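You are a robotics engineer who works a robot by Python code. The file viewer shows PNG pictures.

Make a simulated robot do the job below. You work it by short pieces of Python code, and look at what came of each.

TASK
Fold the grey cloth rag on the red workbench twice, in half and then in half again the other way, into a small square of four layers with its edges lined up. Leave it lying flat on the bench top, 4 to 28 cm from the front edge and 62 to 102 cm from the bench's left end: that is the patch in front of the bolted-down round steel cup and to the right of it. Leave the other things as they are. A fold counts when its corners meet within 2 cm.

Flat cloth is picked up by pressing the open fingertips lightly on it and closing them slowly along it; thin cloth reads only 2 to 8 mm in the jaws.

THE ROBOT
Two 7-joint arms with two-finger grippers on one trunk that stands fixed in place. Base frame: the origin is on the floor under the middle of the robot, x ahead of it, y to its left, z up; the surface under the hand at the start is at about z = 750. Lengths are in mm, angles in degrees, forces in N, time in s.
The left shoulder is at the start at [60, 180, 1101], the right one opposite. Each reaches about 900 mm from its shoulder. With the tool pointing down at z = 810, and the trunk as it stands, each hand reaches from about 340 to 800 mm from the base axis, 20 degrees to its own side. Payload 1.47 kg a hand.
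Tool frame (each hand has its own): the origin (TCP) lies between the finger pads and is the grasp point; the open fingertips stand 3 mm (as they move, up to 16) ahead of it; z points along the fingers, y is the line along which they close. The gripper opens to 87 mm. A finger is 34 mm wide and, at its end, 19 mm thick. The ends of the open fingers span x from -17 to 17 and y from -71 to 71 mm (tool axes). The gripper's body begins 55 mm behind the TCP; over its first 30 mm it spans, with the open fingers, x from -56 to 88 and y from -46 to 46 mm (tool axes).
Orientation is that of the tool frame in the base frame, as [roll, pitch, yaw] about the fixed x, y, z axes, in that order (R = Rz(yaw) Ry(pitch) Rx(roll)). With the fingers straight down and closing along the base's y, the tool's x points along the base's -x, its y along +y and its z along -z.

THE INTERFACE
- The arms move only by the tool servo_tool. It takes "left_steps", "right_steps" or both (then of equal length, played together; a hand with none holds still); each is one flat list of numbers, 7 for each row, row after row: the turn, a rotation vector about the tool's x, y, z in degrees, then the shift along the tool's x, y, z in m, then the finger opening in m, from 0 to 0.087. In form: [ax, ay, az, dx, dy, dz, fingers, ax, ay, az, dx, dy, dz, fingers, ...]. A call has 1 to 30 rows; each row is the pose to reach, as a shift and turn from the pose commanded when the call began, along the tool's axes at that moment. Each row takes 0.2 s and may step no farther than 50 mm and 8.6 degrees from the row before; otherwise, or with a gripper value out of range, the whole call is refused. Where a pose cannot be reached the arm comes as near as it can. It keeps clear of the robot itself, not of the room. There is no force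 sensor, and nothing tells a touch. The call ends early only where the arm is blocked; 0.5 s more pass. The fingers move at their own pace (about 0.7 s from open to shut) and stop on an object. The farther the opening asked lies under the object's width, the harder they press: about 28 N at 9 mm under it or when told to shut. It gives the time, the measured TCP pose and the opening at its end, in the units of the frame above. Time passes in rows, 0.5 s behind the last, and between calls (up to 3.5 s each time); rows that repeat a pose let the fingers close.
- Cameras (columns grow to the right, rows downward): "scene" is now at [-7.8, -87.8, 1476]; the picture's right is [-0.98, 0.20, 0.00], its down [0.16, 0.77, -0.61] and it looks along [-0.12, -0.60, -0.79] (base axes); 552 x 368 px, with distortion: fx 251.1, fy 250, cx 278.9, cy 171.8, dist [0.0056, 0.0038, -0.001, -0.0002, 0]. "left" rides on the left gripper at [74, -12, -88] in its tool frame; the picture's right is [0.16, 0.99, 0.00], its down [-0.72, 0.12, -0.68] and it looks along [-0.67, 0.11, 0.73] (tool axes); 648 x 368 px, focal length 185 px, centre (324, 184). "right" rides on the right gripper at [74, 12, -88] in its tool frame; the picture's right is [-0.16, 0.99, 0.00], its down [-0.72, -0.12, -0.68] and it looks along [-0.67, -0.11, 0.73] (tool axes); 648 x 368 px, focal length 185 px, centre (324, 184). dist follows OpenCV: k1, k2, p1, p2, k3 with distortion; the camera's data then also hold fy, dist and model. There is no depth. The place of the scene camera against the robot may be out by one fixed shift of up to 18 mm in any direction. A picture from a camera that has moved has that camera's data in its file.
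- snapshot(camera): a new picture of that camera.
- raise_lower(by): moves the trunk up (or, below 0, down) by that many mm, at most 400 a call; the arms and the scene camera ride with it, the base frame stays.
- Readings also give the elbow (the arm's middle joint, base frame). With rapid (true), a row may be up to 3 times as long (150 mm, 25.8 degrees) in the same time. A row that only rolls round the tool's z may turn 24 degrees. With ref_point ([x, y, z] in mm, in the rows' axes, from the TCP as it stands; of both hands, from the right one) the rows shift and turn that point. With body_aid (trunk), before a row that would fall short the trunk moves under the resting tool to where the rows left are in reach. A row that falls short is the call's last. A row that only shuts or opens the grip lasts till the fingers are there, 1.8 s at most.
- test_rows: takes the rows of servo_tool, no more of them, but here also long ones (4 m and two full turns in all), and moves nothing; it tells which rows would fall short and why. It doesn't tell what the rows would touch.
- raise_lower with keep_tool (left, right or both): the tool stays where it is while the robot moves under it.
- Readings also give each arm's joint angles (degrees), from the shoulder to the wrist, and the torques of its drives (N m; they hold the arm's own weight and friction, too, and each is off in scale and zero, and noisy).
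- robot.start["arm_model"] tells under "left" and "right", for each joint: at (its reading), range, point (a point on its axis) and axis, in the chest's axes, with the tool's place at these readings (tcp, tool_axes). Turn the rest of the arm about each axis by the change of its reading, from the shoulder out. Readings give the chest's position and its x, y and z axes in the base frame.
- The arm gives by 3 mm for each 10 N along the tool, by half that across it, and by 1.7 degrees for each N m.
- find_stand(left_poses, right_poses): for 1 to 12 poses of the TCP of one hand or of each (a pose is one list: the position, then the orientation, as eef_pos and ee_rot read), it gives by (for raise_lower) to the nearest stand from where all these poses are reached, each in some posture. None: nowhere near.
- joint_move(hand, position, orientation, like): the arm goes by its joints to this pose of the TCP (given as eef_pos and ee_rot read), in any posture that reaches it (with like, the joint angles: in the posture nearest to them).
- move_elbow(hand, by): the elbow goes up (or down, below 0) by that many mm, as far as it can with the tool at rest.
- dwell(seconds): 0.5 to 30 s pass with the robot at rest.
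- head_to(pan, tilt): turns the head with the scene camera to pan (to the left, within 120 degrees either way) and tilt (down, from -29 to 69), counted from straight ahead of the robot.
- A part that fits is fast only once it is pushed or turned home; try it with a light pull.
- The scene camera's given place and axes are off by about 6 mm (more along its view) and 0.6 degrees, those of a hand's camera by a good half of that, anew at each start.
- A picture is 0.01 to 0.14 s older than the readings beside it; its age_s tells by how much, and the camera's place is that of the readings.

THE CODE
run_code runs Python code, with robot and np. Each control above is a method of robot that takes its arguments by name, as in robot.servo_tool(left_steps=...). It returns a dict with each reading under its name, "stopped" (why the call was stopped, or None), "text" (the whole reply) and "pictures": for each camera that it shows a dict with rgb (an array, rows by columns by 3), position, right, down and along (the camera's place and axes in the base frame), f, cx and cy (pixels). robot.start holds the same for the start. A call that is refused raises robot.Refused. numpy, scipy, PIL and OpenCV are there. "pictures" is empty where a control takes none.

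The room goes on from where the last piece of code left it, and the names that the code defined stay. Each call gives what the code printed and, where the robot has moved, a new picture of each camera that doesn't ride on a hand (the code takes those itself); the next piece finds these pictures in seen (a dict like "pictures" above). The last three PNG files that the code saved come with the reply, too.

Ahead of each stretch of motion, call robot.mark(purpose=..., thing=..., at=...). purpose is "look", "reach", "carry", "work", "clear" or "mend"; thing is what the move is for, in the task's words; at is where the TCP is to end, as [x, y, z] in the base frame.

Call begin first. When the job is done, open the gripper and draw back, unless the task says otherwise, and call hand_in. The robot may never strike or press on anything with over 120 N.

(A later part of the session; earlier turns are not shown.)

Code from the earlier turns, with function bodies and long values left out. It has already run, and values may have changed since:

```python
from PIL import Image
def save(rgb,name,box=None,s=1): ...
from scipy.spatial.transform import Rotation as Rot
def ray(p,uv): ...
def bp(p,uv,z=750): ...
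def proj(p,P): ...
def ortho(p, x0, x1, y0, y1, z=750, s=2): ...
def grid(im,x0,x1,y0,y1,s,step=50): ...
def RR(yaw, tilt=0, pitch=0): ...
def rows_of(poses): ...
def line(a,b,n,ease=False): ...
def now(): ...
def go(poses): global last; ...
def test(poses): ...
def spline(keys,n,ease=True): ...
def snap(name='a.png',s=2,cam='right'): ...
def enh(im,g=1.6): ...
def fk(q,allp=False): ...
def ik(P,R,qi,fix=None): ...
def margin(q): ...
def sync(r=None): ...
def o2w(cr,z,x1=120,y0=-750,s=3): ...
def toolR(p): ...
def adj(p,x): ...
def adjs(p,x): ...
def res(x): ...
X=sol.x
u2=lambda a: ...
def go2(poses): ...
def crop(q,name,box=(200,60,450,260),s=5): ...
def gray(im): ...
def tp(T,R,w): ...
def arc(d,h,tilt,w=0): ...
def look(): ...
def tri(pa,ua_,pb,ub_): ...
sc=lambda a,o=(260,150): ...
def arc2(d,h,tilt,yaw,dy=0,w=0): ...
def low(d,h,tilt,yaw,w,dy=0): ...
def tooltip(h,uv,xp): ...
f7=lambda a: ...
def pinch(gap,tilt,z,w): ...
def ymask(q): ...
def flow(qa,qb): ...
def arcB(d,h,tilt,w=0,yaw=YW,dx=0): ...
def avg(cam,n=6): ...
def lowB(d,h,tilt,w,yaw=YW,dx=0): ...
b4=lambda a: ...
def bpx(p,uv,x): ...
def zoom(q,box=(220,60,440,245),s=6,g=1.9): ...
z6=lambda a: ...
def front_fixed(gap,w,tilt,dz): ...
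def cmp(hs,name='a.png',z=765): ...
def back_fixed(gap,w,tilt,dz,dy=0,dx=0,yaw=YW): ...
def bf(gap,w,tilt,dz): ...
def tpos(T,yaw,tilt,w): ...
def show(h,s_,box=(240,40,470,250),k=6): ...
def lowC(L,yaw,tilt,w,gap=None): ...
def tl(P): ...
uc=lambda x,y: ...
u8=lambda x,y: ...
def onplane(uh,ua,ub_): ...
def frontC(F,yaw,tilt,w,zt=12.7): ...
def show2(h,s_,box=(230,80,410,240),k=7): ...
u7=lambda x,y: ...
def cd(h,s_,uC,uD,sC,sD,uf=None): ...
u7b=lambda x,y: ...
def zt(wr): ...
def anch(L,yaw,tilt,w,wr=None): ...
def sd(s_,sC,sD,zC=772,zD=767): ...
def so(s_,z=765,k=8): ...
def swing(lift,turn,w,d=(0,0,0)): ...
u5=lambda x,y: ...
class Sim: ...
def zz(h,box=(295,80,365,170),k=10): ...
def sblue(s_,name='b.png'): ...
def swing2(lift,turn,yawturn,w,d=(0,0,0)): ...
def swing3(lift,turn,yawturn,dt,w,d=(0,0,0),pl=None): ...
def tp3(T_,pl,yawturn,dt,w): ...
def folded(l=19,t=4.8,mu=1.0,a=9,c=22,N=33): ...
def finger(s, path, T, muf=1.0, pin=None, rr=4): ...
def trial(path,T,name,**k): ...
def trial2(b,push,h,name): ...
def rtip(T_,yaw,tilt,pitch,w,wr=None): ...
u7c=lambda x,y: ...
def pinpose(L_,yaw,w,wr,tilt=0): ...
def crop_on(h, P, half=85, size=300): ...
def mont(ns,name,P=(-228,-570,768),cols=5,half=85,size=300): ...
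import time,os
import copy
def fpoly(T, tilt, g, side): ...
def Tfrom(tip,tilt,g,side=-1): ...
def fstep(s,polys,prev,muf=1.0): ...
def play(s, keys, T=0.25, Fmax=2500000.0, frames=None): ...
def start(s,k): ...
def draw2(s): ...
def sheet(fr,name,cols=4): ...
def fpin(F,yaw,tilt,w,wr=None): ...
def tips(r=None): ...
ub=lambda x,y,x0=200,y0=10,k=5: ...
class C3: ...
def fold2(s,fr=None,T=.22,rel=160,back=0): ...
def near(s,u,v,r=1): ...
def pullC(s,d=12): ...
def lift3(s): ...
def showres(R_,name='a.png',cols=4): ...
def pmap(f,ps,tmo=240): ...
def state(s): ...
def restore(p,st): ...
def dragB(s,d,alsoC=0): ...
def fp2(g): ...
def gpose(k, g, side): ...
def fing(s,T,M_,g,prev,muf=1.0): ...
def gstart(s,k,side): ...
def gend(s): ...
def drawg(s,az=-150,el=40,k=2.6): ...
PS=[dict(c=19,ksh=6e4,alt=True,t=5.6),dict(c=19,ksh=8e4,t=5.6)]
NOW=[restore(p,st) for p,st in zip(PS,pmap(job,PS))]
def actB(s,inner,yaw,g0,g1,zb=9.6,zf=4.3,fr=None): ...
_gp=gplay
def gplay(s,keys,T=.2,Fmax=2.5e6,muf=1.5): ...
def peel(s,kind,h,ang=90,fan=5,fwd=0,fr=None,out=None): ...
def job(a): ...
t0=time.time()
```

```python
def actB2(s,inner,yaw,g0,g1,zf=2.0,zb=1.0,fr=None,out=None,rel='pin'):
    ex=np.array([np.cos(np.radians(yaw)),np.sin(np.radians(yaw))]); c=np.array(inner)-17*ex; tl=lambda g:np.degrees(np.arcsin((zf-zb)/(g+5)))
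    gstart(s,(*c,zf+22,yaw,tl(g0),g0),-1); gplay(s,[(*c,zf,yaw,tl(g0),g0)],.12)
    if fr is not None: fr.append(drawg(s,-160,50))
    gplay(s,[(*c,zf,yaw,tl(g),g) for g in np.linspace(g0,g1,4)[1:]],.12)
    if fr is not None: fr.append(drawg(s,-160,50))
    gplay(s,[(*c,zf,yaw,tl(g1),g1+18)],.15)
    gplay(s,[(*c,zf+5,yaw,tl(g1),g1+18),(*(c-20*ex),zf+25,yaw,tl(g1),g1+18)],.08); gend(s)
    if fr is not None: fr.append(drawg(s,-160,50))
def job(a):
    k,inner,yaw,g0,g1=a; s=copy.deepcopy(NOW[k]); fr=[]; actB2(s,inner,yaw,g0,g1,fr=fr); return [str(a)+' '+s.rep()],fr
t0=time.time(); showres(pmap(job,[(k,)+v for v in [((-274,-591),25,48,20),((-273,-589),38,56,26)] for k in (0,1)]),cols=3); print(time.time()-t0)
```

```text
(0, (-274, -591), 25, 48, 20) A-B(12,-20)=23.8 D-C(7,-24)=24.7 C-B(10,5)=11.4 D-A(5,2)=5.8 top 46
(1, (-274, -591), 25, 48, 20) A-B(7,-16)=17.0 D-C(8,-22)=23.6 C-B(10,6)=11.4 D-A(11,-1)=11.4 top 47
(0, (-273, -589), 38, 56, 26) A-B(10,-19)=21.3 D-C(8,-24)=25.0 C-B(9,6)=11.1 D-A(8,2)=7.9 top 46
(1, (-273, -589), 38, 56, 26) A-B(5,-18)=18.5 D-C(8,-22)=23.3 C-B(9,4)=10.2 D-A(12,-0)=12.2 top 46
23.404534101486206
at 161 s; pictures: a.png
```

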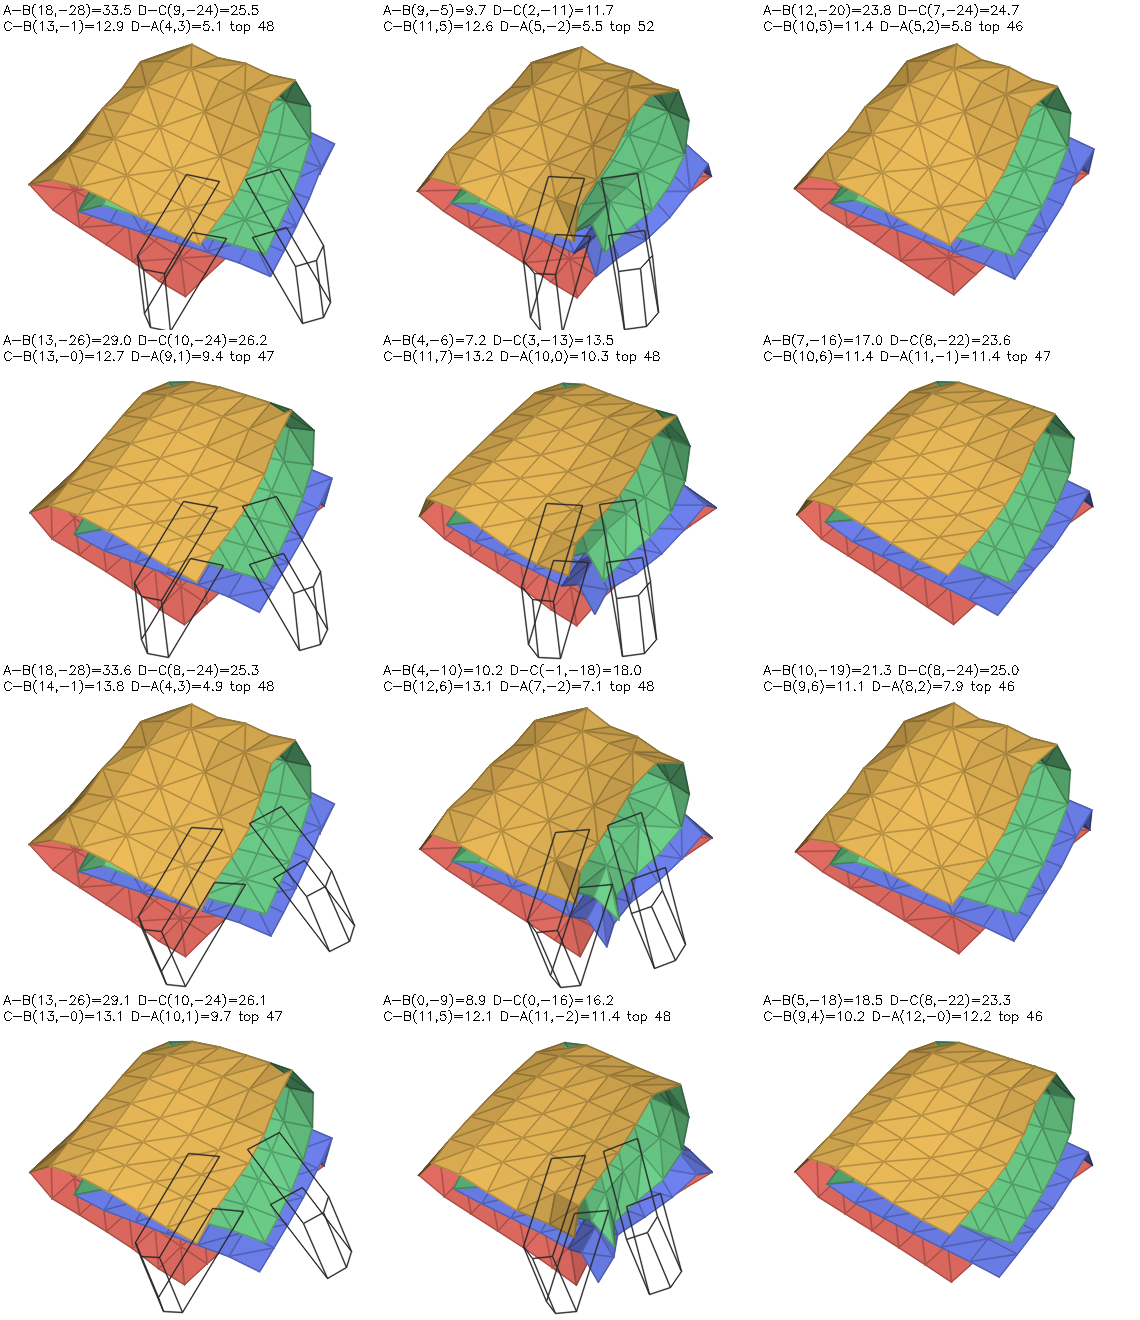

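```python
def actB2(s,inner,yaw,g0,g1,zf=2.0,zb=1.0,zb1=5.5,fr=None):
    ex=np.array([np.cos(np.radians(yaw)),np.sin(np.radians(yaw))]); c=np.array(inner)-17*ex; tl=lambda g,z:np.degrees(np.arcsin((zf-z)/(g+5)))
    gstart(s,(*c,zf+22,yaw,tl(g0,zb),g0),-1); gplay(s,[(*c,zf,yaw,tl(g0,zb),g0)],.12)
    G=np.linspace(g0,g1,5)[1:]; Z=[zb,zb,(zb+zb1)/2,zb1]
    gplay(s,[(*c,zf,yaw,tl(g,z),g) for g,z in zip(G,Z)],.12)
    if fr is not None: fr.append(drawg(s,-160,50))
    gplay(s,[(*c,zf,yaw,tl(g1+22,zb),g1+22)],.25)
    gplay(s,[(*c,zf+5,yaw,0,g1+24),(*(c-20*ex),zf+25,yaw,0,g1+24)],.08); gend(s)
    if fr is not None: fr.append(drawg(s,-160,50))
def job(a):
    k,inner,yaw,g0,g1=a; s=copy.deepcopy(NOW[k]); fr=[]; actB2(s,inner,yaw,g0,g1,fr=fr); return [str(a)+' '+s.rep()],fr,state(s)
args=[(k,)+v for v in [((-276,-594),33,48,10),((-275,-591),45,58,18),((-276,-593),55,66,24)] for k in (0,1)]
t0=time.time(); RB=pmap(job,args); showres([r[:2] for r in RB],cols=4); print(time.time()-t0)
```

```text
(0, (-276, -594), 33, 48, 10) A-B(4,-8)=8.4 D-C(6,-30)=30.4 C-B(2,25)=24.9 D-A(5,3)=5.6 top 44
(1, (-276, -594), 33, 48, 10) A-B(3,-9)=9.0 D-C(5,-20)=21.0 C-B(5,13)=14.5 D-A(8,2)=7.9 top 46
(0, (-275, -591), 45, 58, 18) A-B(6,-14)=15.2 D-C(6,-20)=20.5 C-B(6,8)=10.1 D-A(6,2)=6.8 top 44
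(1, (-275, -591), 45, 58, 18) A-B(6,-16)=17.1 D-C(9,-21)=22.3 C-B(7,6)=9.3 D-A(10,1)=10.5 top 46
(0, (-276, -593), 55, 66, 24) A-B(8,-19)=20.8 D-C(7,-21)=21.7 C-B(7,4)=8.2 D-A(6,3)=6.6 top 45
(1, (-276, -593), 55, 66, 24) A-B(7,-18)=19.6 D-C(9,-20)=21.6 C-B(6,4)=7.3 D-A(8,2)=8.7 top 46
39.38989973068237
at 161 s; pictures: a.png
```

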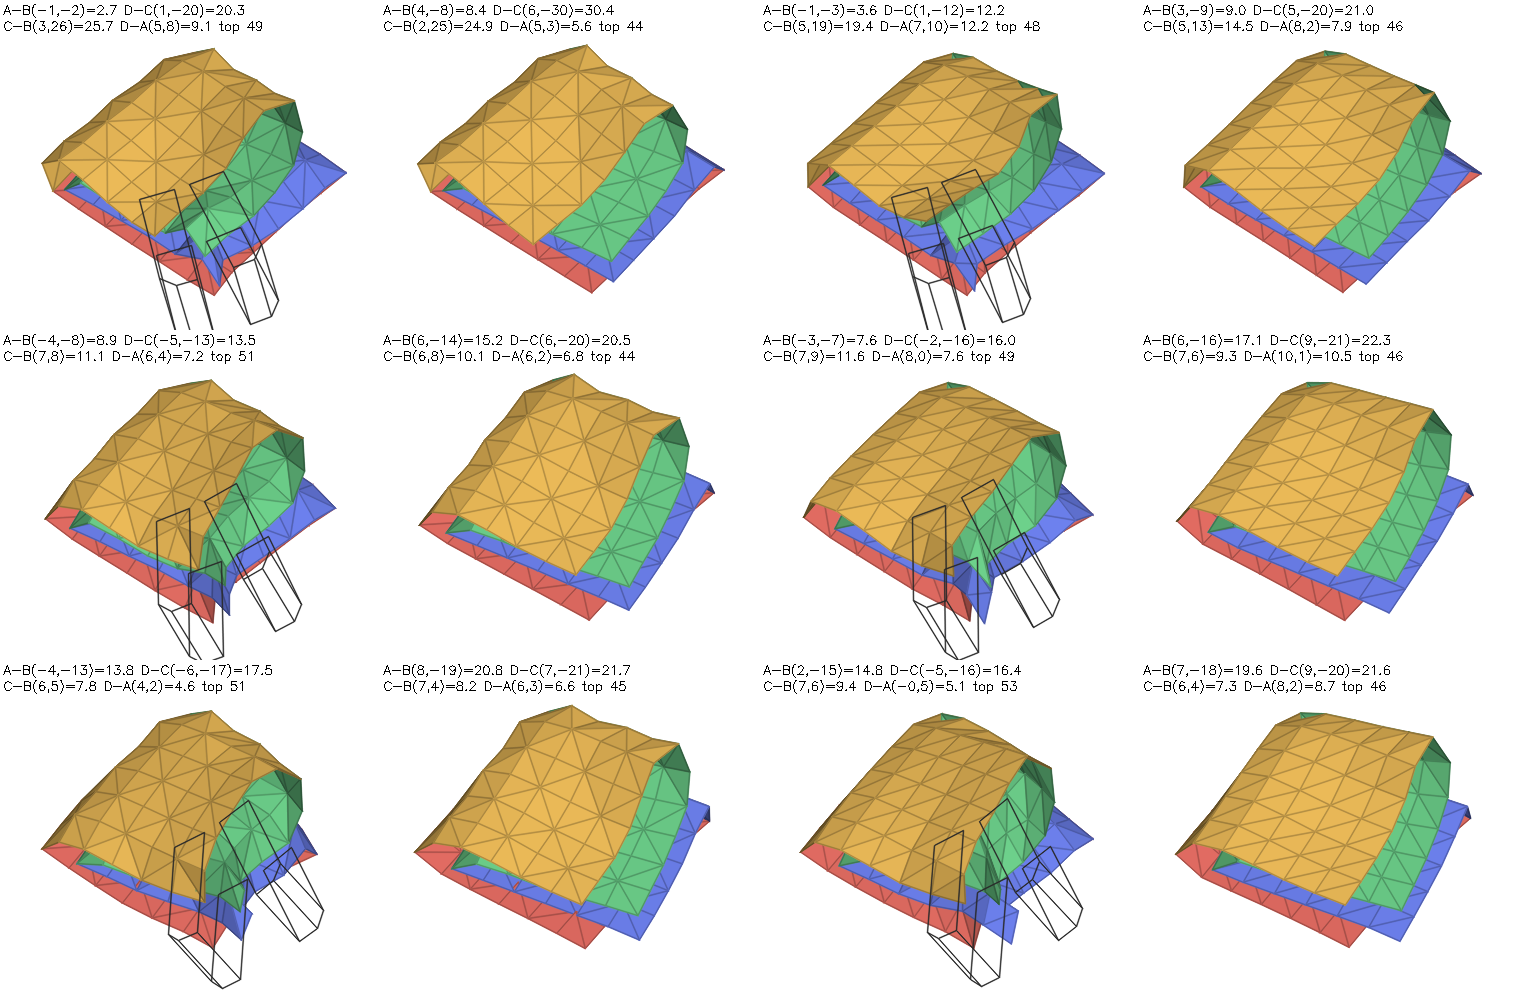

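```python
AFT=[restore(PS[0],RB[2][2]),restore(PS[1],RB[3][2])]
for s in AFT:
    I=s.I; print(s.rep(),{k:v.round(0) for k,v in s.cor().items()}); print(' back edge flap',s.x[I[:,-1]].round(0).tolist())
def stroke(s,p0,p1,yaw,fr=None,tilt=-20,g=70):
    gstart(s,(p0[0],p0[1],55,yaw,tilt,g),-1); gplay(s,[(*p0,yaw,tilt,g)],.2); gplay(s,[(*p1,yaw,tilt,g)],.3)
    if fr is not None: fr.append(drawg(s,-120,40))
    gplay(s,[(p1[0],p1[1],55,yaw,tilt,g)],.3); gend(s)
    if fr is not None: fr.append(drawg(s,-120,40))
def job(a):
    k,name,d0,d1,yaw=a; s=copy.deepcopy(AFT[k]); fr=[]; I=s.I
    if name=='pull': pullC(s,14); return [str(a)+' '+s.rep()],[]
    top=s.x[I[:,-2]]; top=top[top[:,2].argmax()]*[1,1,0]
    stroke(s,top+d0,top+d1,yaw,fr); return [str(a)+' '+s.rep()+str(top.round())],fr
args=[(k,)+v for v in [('pull',0,0,0),('s',(0,0,27),(18,-4,27),60),('s',(-12,8,25),(6,-4,25),40),('s',(-8,15,27),(-2,-5,27),0)] for k in (0,1)]
t0=time.time(); showres(pmap(job,args),cols=4); print(time.time()-t0)
```

```text
A-B(6,-14)=15.2 D-C(6,-20)=20.5 C-B(6,8)=10.1 D-A(6,2)=6.8 top 44 {'B': array([-282., -600.,    3.]), 'A': array([-276., -614.,    8.]), 'D': array([-270., -612.,   14.]), 'C': array([-276., -593.,   19.])}
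 back edge flap [[-276.0, -593.0, 19.0], [-263.0, -595.0, 19.0], [-249.0, -597.0, 20.0], [-237.0, -600.0, 25.0], [-227.0, -601.0, 33.0], [-217.0, -603.0, 41.0], [-205.0, -609.0, 41.0], [-208.0, -614.0, 29.0], [-217.0, -616.0, 20.0], [-230.0, -615.0, 16.0], [-243.0, -614.0, 14.0], [-257.0, -613.0, 14.0], [-270.0, -612.0, 14.0]]
A-B(6,-16)=17.1 D-C(9,-21)=22.3 C-B(7,6)=9.3 D-A(10,1)=10.5 top 46 {'B': array([-282., -602.,    3.]), 'A': array([-276., -618.,    7.]), 'D': array([-266., -617.,   14.]), 'C': array([-275., -596.,   19.])}
 back edge flap [[-275.0, -596.0, 19.0], [-262.0, -598.0, 20.0], [-248.0, -601.0, 19.0], [-235.0, -603.0, 21.0], [-224.0, -605.0, 28.0], [-215.0, -606.0, 37.0], [-203.0, -609.0, 43.0], [-204.0, -617.0, 33.0], [-214.0, -619.0, 24.0], [-226.0, -619.0, 19.0], [-239.0, -619.0, 16.0], [-253.0, -618.0, 14.0], [-266.0, -617.0, 14.0]]
(0, 'pull', 0, 0, 0) A-B(6,-14)=15.1 D-C(4,-16)=16.7 C-B(8,5)=9.7 D-A(6,2)=6.9 top 45
(1, 'pull', 0, 0, 0) A-B(6,-16)=17.0 D-C(4,-14)=15.1 C-B(12,-0)=12.0 D-A(10,1)=10.5 top 45
(0, 's', (0, 0, 27), (18, -4, 27), 60) A-B(6,-14)=15.3 D-C(7,-21)=22.3 C-B(6,10)=11.5 D-A(7,2)=7.2 top 44[-213. -591.    0.]
(1, 's', (0, 0, 27), (18, -4, 27), 60) A-B(3,-15)=15.3 D-C(5,-16)=16.7 C-B(12,1)=11.6 D-A(13,-0)=13.0 top 45[-198. -598.    0.]
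(0, 's', (-12, 8, 25), (6, -4, 25), 40) A-B(5,-15)=15.2 D-C(4,-21)=21.2 C-B(7,8)=10.6 D-A(7,1)=7.0 top 44[-213. -591.    0.]
(1, 's', (-12, 8, 25), (6, -4, 25), 40) A-B(6,-16)=17.0 D-C(8,-20)=21.4 C-B(9,4)=10.3 D-A(11,0)=11.3 top 46[-198. -598.    0.]
(0, 's', (-8, 15, 27), (-2, -5, 27), 0) A-B(4,-15)=15.2 D-C(3,-21)=20.8 C-B(7,7)=9.9 D-A(6,1)=6.3 top 44[-213. -591.    0.]
(1, 's', (-8, 15, 27), (-2, -5, 27), 0) A-B(3,-17)=16.8 D-C(4,-20)=20.3 C-B(10,3)=9.9 D-A(10,-1)=10.5 top 46[-198. -598.    0.]
36.79643440246582
at 161 s; pictures: a.png
```

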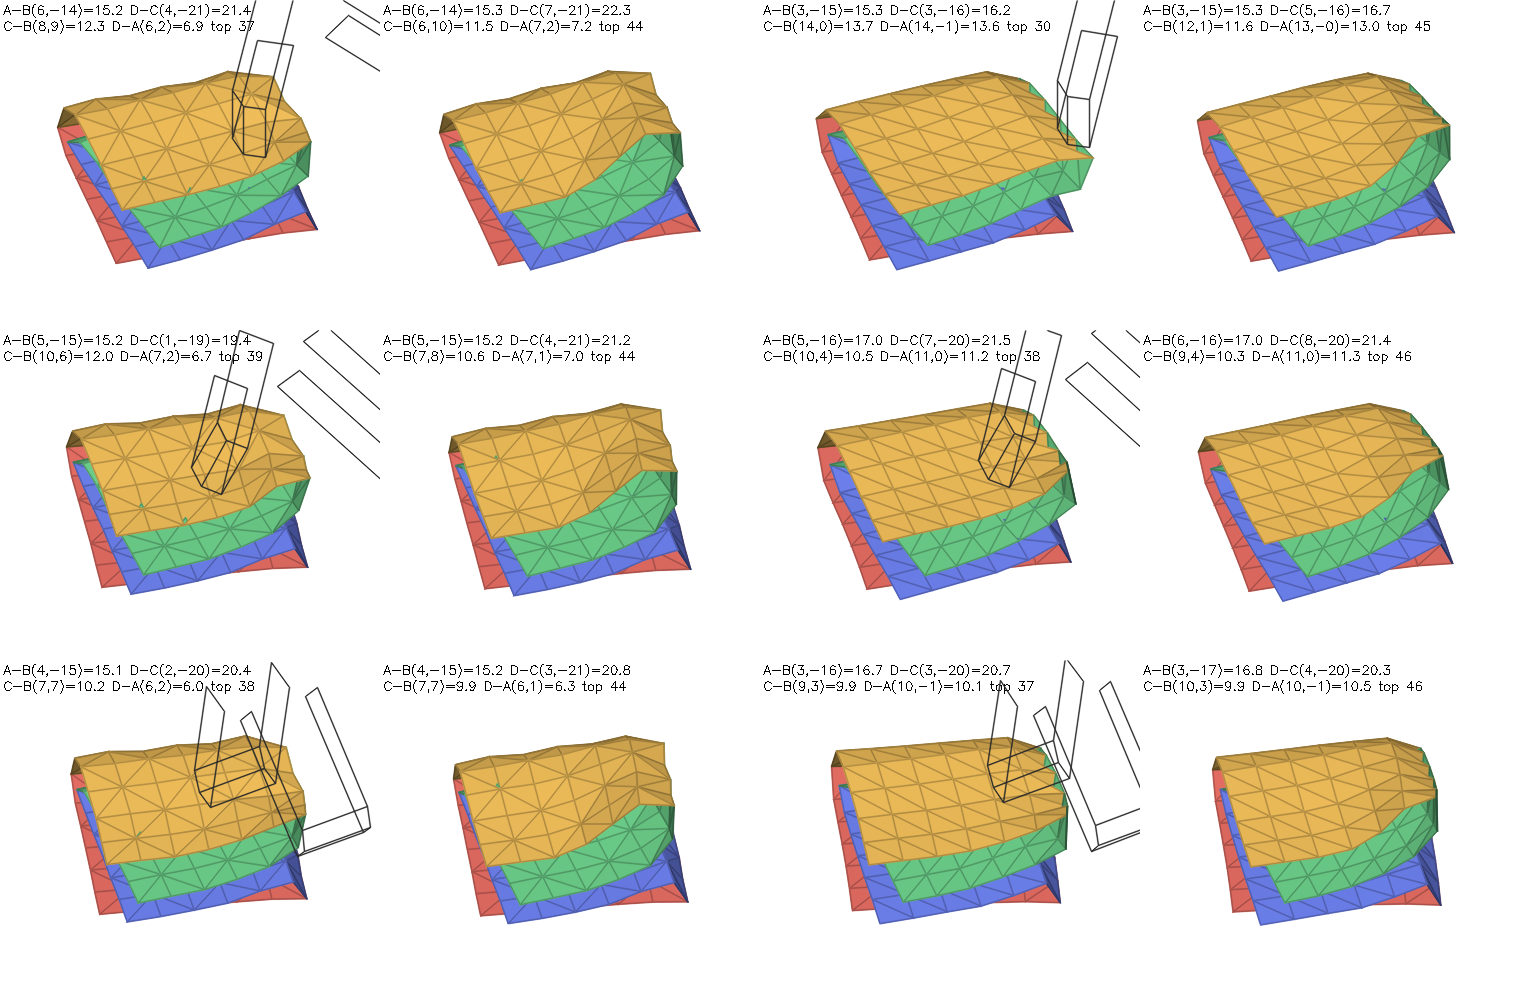

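```python
def actC1(s,yaw,dy,dx0,z1,dg,fr=None,zp=9.0,px=12):
    c=s.cor(); I=s.I; ex=np.array([np.cos(np.radians(yaw)),np.sin(np.radians(yaw))]); ey=np.array([ex[1],-ex[0]])
    fc=c['D'][:2]+[px,dy]; p=fc+17*ex          # fc = front corner of the pinning finger's pad
    top=s.x[I[:,-1]]; top=top[top[:,2].argmax()]; g0=-(top[:2]-p)@ey+dx0
    tl=lambda g,z:np.degrees(np.arctan2(z-zp,g+5)); G=lambda g,z:np.hypot(g+5,z-zp)-5
    k=lambda g,z,dz=0:(*p,zp+dz,yaw,tl(g,z),G(g,z))
    gstart(s,k(g0,z1,30),1); gplay(s,[k(g0,z1)],.2)
    if fr is not None: fr.append(drawg(s,-100,40))
    gplay(s,[k(g0+dg/2,z1),k(g0+dg,z1)],.18)
    if fr is not None: fr.append(drawg(s,-100,40))
    gplay(s,[k(g0+dg,z1+22)],.3); gplay(s,[k(g0+dg,z1+22,20)],.12); gend(s)
    if fr is not None: fr.append(drawg(s,-100,40))
def job(a):
    s=copy.deepcopy(AFT[a[0]]); fr=[]; actC1(s,*a[1:],fr=fr); return [str(a)+' '+s.rep()],fr
args=[(k,)+v for v in [(-72,7,-8,30,20),(-72,7,-4,25,20),(-65,7,-14,30,24)] for k in (0,1)]
t0=time.time(); showres(pmap(job,args),cols=3); print(time.time()-t0)
```

```text
(0, -72, 7, -8, 30, 20) A-B(6,-14)=15.4 D-C(8,-23)=23.8 C-B(5,10)=11.8 D-A(7,2)=7.4 top 46
(1, -72, 7, -8, 30, 20) A-B(6,-16)=17.2 D-C(7,-19)=20.0 C-B(10,4)=10.6 D-A(11,1)=10.9 top 45
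(0, -72, 7, -4, 25, 20) A-B(6,-14)=15.3 D-C(7,-22)=22.9 C-B(5,10)=11.0 D-A(6,2)=6.7 top 44
(1, -72, 7, -4, 25, 20) A-B(6,-16)=17.2 D-C(9,-22)=23.9 C-B(8,7)=10.8 D-A(11,1)=11.2 top 46
(0, -65, 7, -14, 30, 24) A-B(6,-14)=15.4 D-C(7,-24)=25.0 C-B(5,12)=12.6 D-A(7,2)=6.9 top 44
(1, -65, 7, -14, 30, 24) A-B(6,-16)=17.1 D-C(10,-23)=25.4 C-B(6,8)=10.2 D-A(11,1)=10.9 top 45
37.26114082336426
at 161 s; pictures: a.png
```

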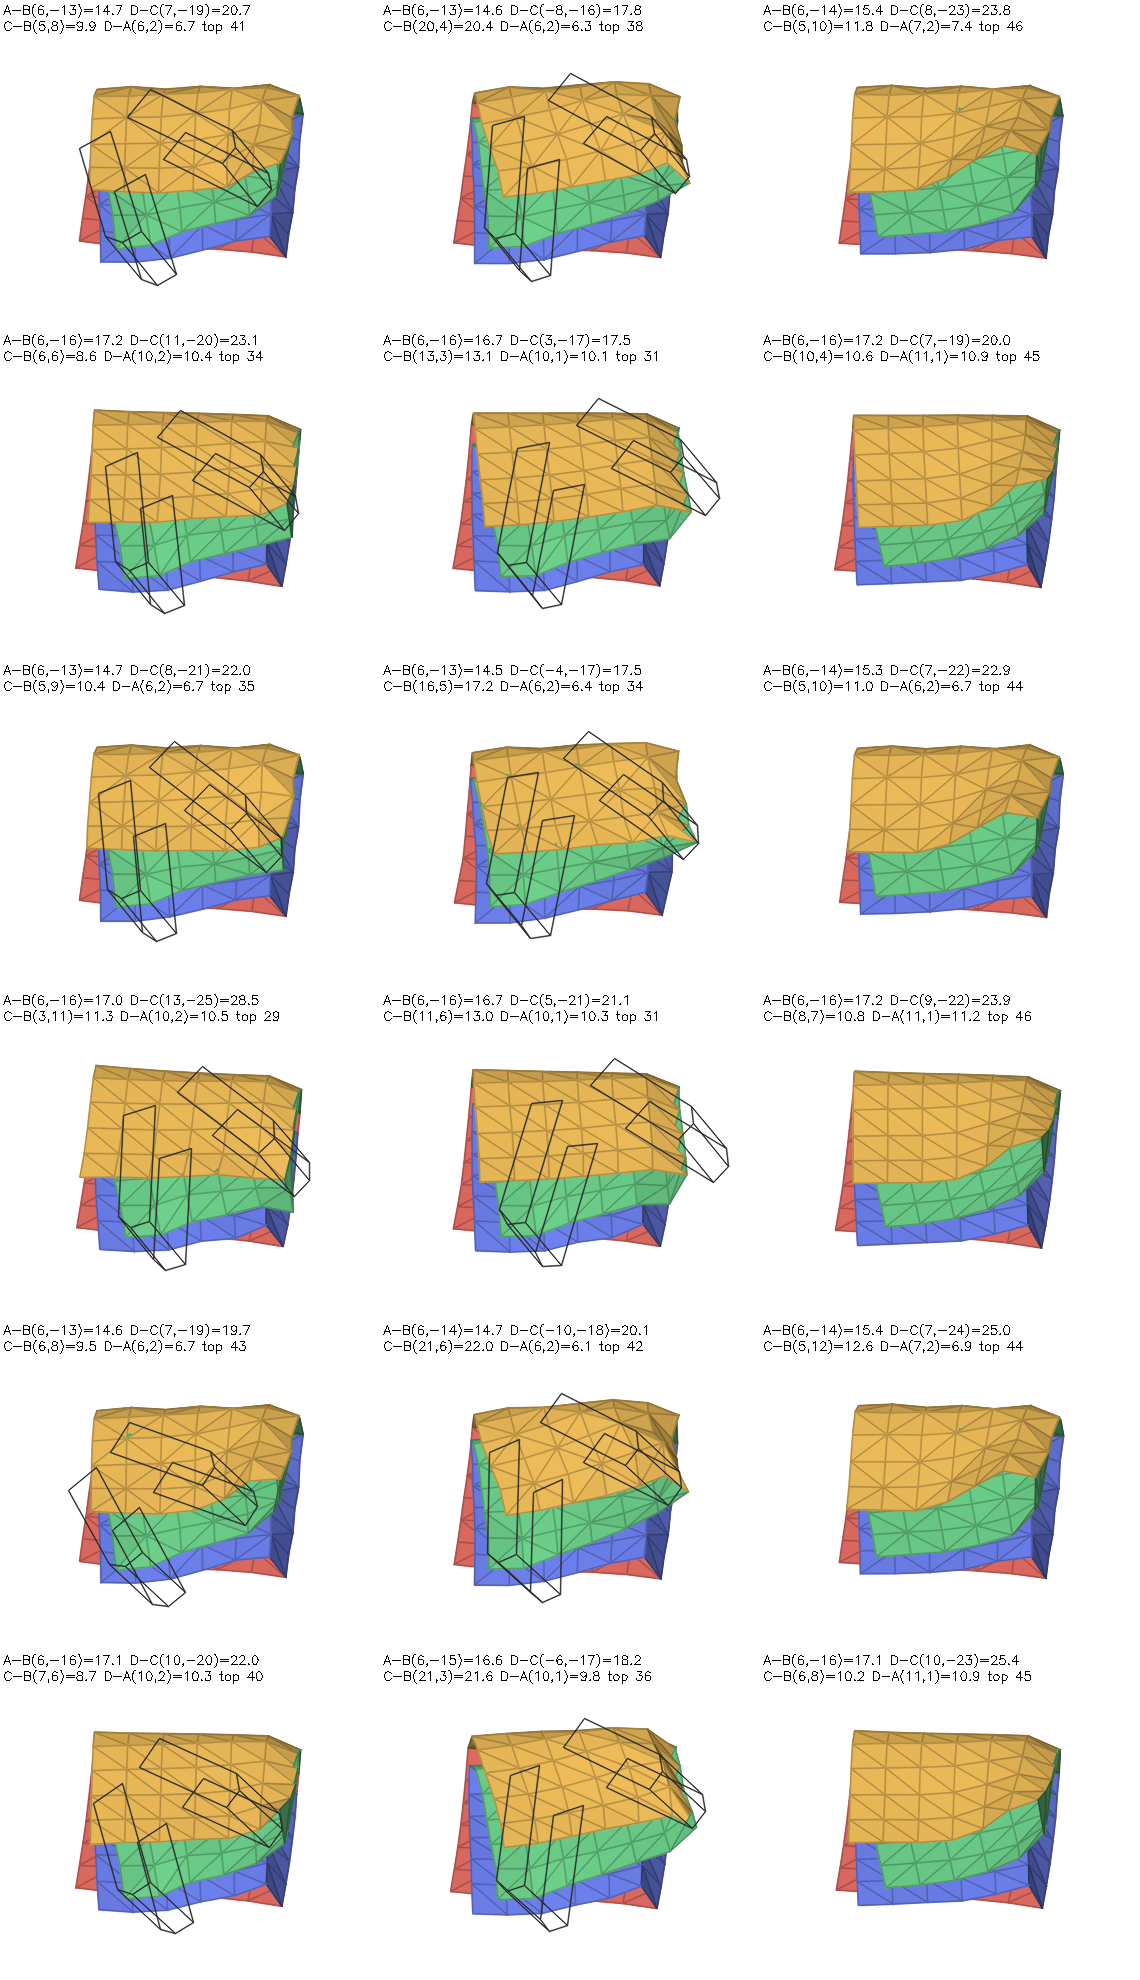

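```python
def actC7(s,zf,dg,muf,yaw=10,dyp=5,lead=6,dx=8,zp=9.0,fr=None):
    c=s.cor(); ex=np.array([np.cos(np.radians(yaw)),np.sin(np.radians(yaw))]); b=np.array([ex[1],-ex[0]])
    p=c['D'][:2]+[dx,dyp]; g0=(p-c['C'][:2])@b+lead
    k=lambda g,dz=0,z=zf:(*p,zp+dz,yaw,np.degrees(np.arctan2(z-zp,g+5)),np.hypot(g+5,z-zp)-5)
    gstart(s,k(g0,20),1); gplay(s,[k(g0)],.2,muf=muf); gplay(s,[k(g0-dg/2),k(g0-dg)],.2,muf=muf)
    if fr is not None: fr.append(drawg(s,-175,25))
    gplay(s,[k(g0-dg,6),k(g0-dg,22)],.2,muf=muf); gend(s)
    if fr is not None: fr.append(drawg(s,-175,25))
def job(a):
    s=copy.deepcopy(AFT[a[0]]); fr=[]; actC7(s,*a[1:],fr=fr); return [str(a)+' '+s.rep()],fr
args=[(k,)+v for v in [(20.5,15,1.5),(19,15,1.5),(17,15,1.5),(19.5,15,1.1)] for k in (0,1)]
t0=time.time(); showres(pmap(job,args),cols=4); print(time.time()-t0)
```

```text
(0, 20.5, 15, 1.5) A-B(5,-14)=15.2 D-C(5,-18)=19.0 C-B(6,6)=9.1 D-A(6,2)=6.7 top 44
(1, 20.5, 15, 1.5) A-B(5,-16)=16.9 D-C(6,-16)=16.8 C-B(10,1)=9.7 D-A(10,1)=10.1 top 45
(0, 19, 15, 1.5) A-B(5,-14)=15.2 D-C(5,-19)=19.8 C-B(6,7)=9.2 D-A(6,2)=6.6 top 44
(1, 19, 15, 1.5) A-B(5,-16)=16.9 D-C(6,-16)=17.4 C-B(9,2)=9.6 D-A(10,1)=10.2 top 45
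(0, 17, 15, 1.5) A-B(6,-14)=15.4 D-C(6,-19)=19.4 C-B(7,5)=8.6 D-A(7,1)=6.9 top 45
(1, 17, 15, 1.5) A-B(5,-16)=16.7 D-C(7,-17)=18.2 C-B(9,3)=9.4 D-A(10,2)=10.2 top 46
(0, 19.5, 15, 1.1) A-B(5,-14)=15.2 D-C(5,-18)=18.7 C-B(7,6)=9.0 D-A(6,2)=6.9 top 44
(1, 19.5, 15, 1.1) A-B(5,-16)=16.9 D-C(7,-17)=18.6 C-B(8,3)=8.8 D-A(10,1)=10.3 top 46
55.47867488861084
at 161 s; pictures: a.png
```

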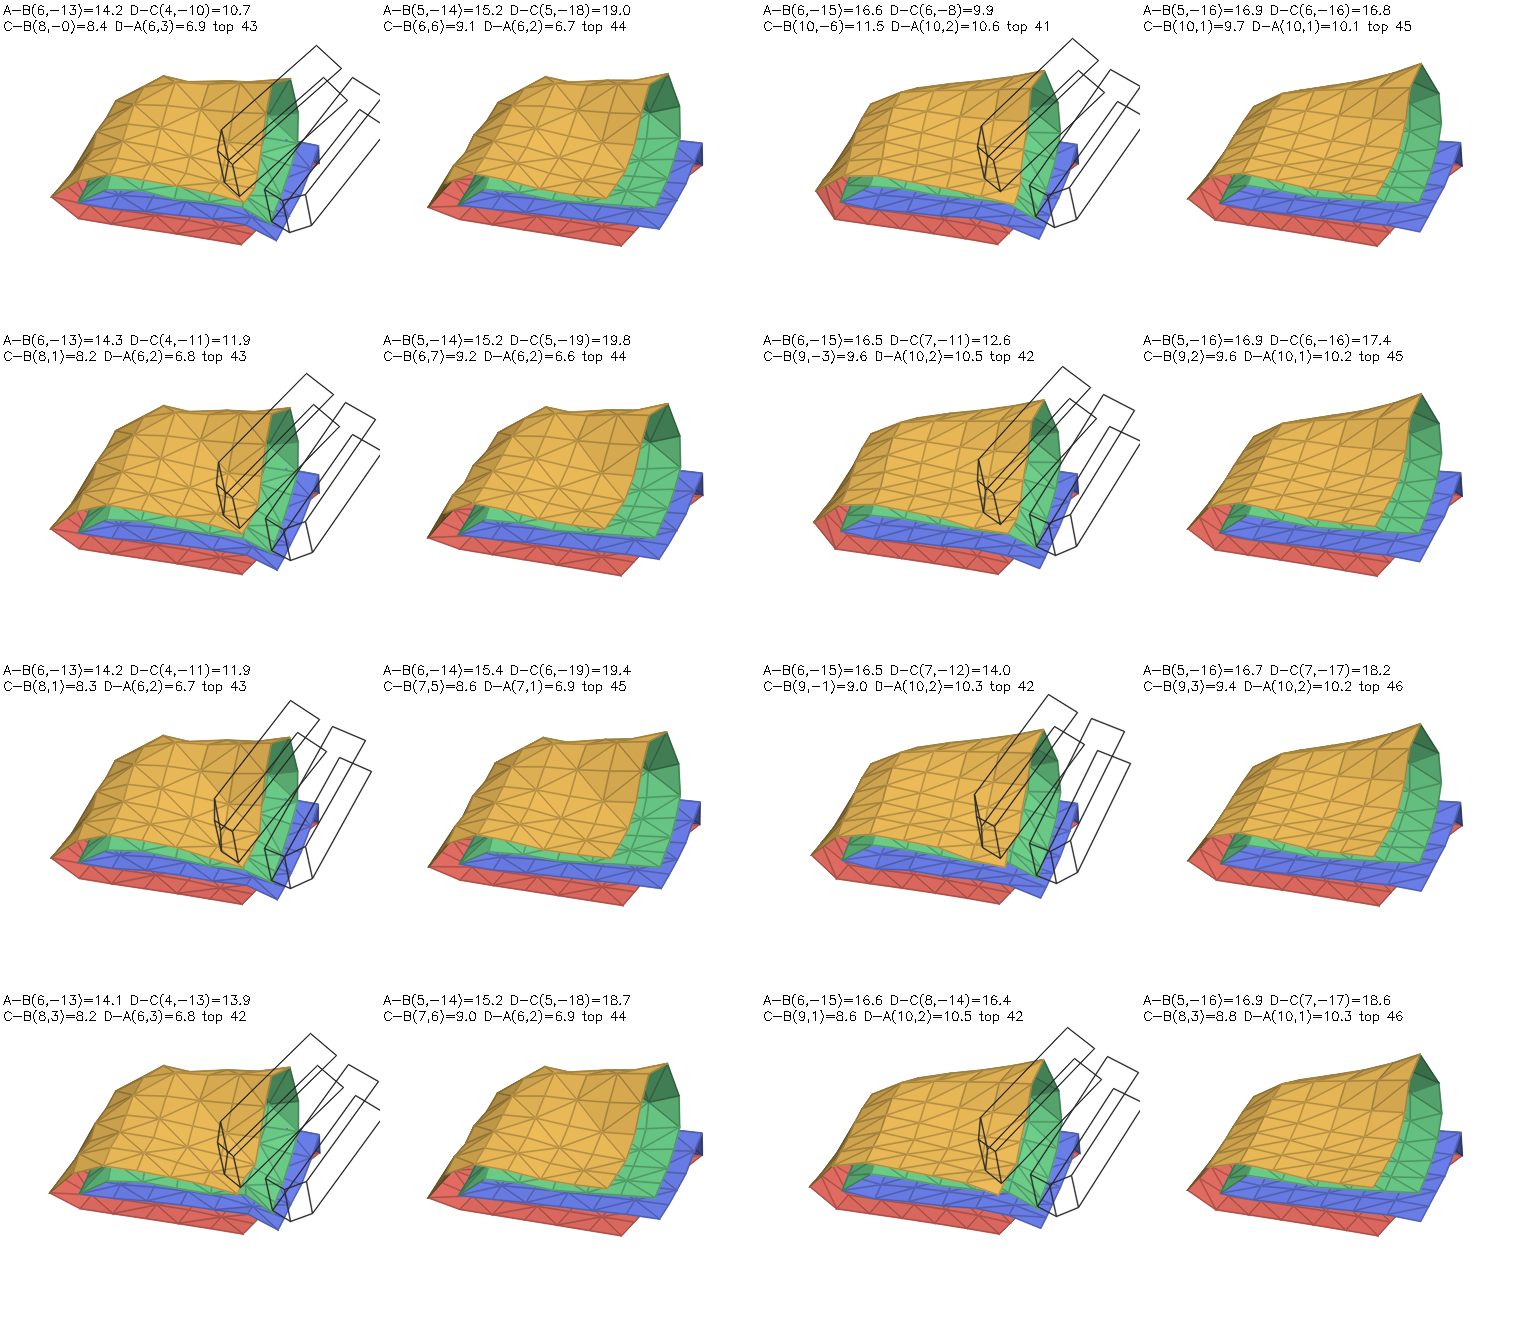

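```python
def job(a):
    k,inner,yaw,g0,g1=a; s=copy.deepcopy(NOW[k]); fr=[]; actB2(s,inner,yaw,g0,g1,fr=fr); o=[str(a)+' '+s.rep()]
    actC7(s,19.5,16,1.5,fr=fr); o.append('   then C '+s.rep()); return o,fr
args=[(k,(-273.5,-591),38,58,g1) for g1 in (26,20,14) for k in (0,1)]
t0=time.time(); showres(pmap(job,args),cols=4); print(time.time()-t0)
def pinB(g,zb,dz=0,w=None,inner=(-273.5,-591),yaw=38,zf=754.):
    ex=np.array([np.cos(np.radians(yaw)),np.sin(np.radians(yaw))]); c=np.array(inner)-17*ex
    return fpin((*c,zf+dz),yaw,np.degrees(np.arcsin((zf-zb)/g)),(g/1.2-1.3) if w is None else w,g/1.2)
def lerp(p,q,f): return (p[0]+(q[0]-p[0])*f,p[1]*Rot.from_rotvec((p[1].inv()*q[1]).as_rotvec()*f),p[2]+(q[2]-p[2])*f)
p0=now(); p1=pinB(58,753,dz=42)
poses=[lerp(p0,p1,f) for f in np.linspace(0,1,9)[1:]]+[pinB(58,753,dz=28),pinB(58,753,dz=12),pinB(58,753)]
test(poses)
```

```text
(0, (-273.5, -591), 38, 58, 26) A-B(9,-18)=20.7 D-C(8,-24)=24.8 C-B(9,7)=11.0 D-A(7,2)=7.1 top 45
   then C A-B(9,-18)=20.4 D-C(6,-20)=21.1 C-B(10,4)=10.4 D-A(7,2)=7.0 top 45
(1, (-273.5, -591), 38, 58, 26) A-B(6,-16)=16.7 D-C(7,-21)=22.6 C-B(9,6)=10.9 D-A(10,0)=10.4 top 46
   then C A-B(6,-15)=16.3 D-C(5,-16)=16.4 C-B(11,0)=11.3 D-A(10,-0)=10.2 top 46
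(0, (-273.5, -591), 38, 58, 20) A-B(9,-18)=20.2 D-C(8,-23)=24.5 C-B(9,7)=11.2 D-A(7,2)=7.2 top 45
   then C A-B(9,-18)=19.8 D-C(6,-20)=20.8 C-B(10,4)=10.4 D-A(7,2)=7.1 top 45
(1, (-273.5, -591), 38, 58, 20) A-B(6,-15)=16.2 D-C(7,-21)=21.8 C-B(9,6)=10.7 D-A(10,0)=10.3 top 47
   then C A-B(5,-15)=15.8 D-C(4,-16)=16.9 C-B(11,2)=10.7 D-A(10,0)=10.0 top 46
(0, (-273.5, -591), 38, 58, 14) A-B(6,-16)=17.6 D-C(6,-22)=23.1 C-B(7,8)=10.6 D-A(7,2)=7.5 top 45
   then C A-B(6,-16)=17.4 D-C(5,-19)=19.5 C-B(8,4)=9.1 D-A(7,2)=7.4 top 44
(1, (-273.5, -591), 38, 58, 14) A-B(3,-13)=13.5 D-C(6,-19)=20.3 C-B(8,7)=10.1 D-A(11,0)=10.8 top 46
   then C A-B(2,-13)=13.3 D-C(4,-17)=17.2 C-B(9,3)=9.6 D-A(11,-0)=10.5 top 45
79.70959711074829
every row is in reach
at 161 s; pictures: scene, a.png
```

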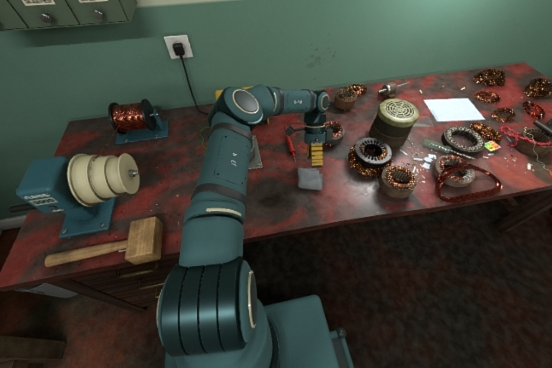

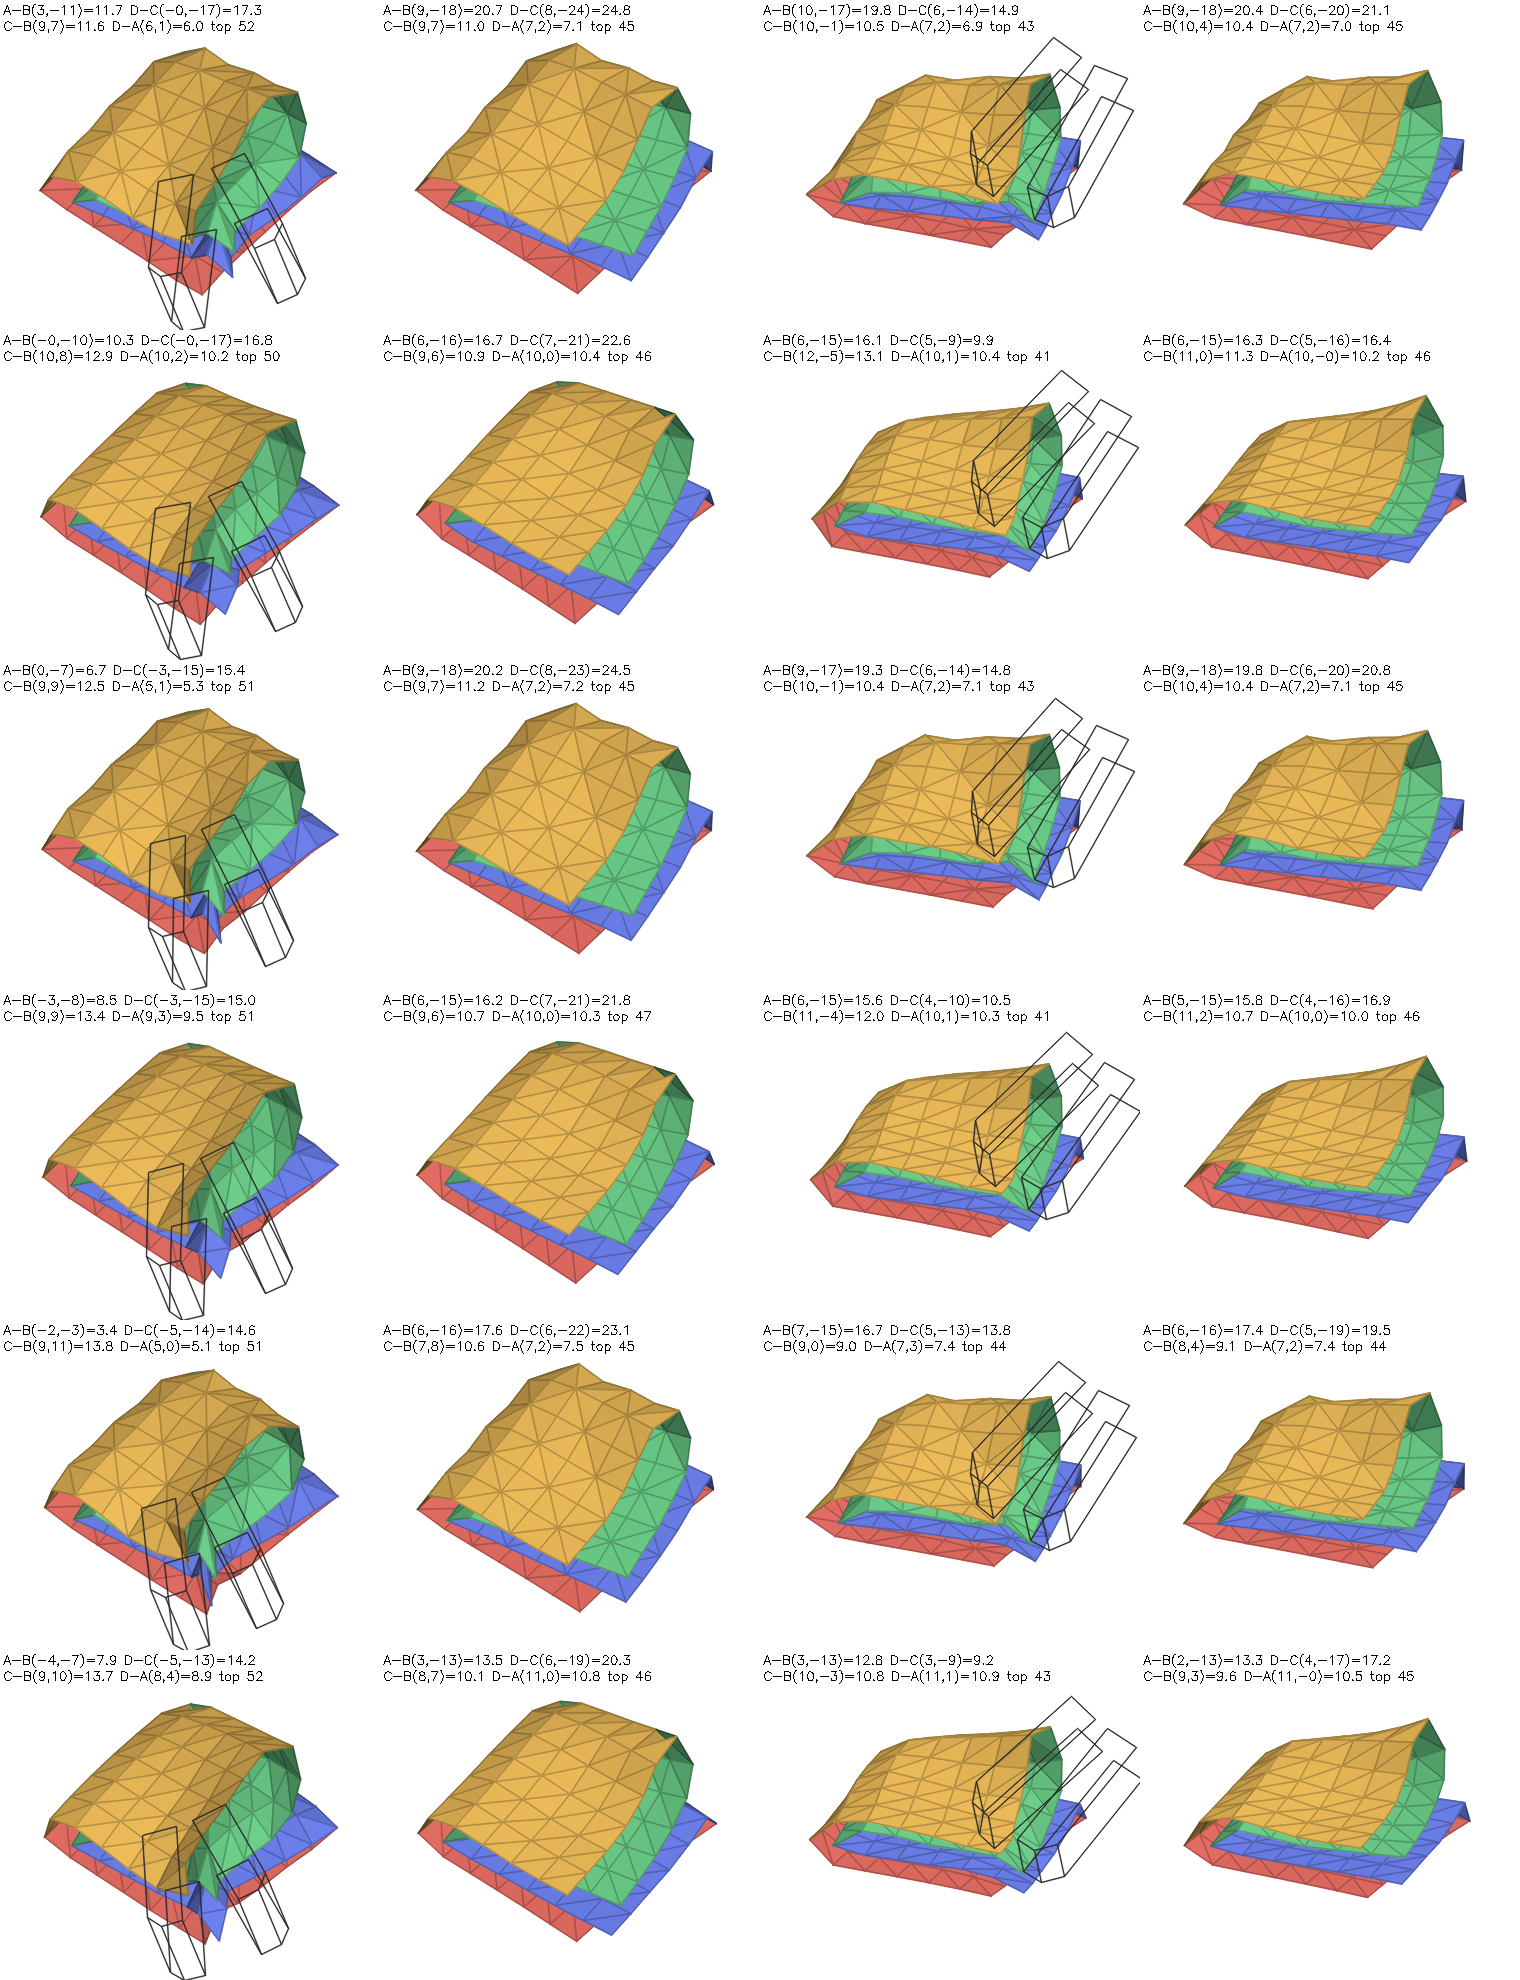

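```python
PB=dict(inner=(-275,-592.5),yaw=35)
p0=now(); p1=pinB(56,753,dz=42,**PB)
poses=[lerp(p0,p1,f) for f in np.linspace(0,1,8)[1:]]+[pinB(56,753,dz=30,**PB),pinB(56,753,dz=22,**PB)]
rr_=test(poses)
if 'every row is in reach' in rr_['text']:
    robot.mark(purpose='mend',thing='grey cloth rag',at=[float(v) for v in poses[-1][0].round()])
    r=go2(poses); tips()
    h86=avg('right',6); s86=avg('scene',4)
    show2(h86,s86,(220,50,420,220),6)
    H_=adj(h86,X)
    Image.fromarray(grid(enh(ortho(H_,-310,-220,-660,-560,756,10)),-310,-220,-660,-560,10,10)).save('a.png')
```

```text
every row is in reach
stopped None t 162.9 cmd [-272.7 -625.4  789.7] got [-272.9, -625.1, 789.6] [-179.0, 0.0, 35.0] w 47.1
  q [103.3, 51.2, -36.1, 84.1, 55.8, 47.0, -17.2] tau [5.24, -23.33, -4.03, -4.11, -0.31, -0.07, 0.14] elbow [-31.1, -523.2, 1194.8] chest [29.6, 0.8, 1102.0]
front tip [-289.2 -601.8  775.9] back tip [-256.8 -648.   774.9]
at 163 s; pictures: scene, b.png, c.png, a.png
```

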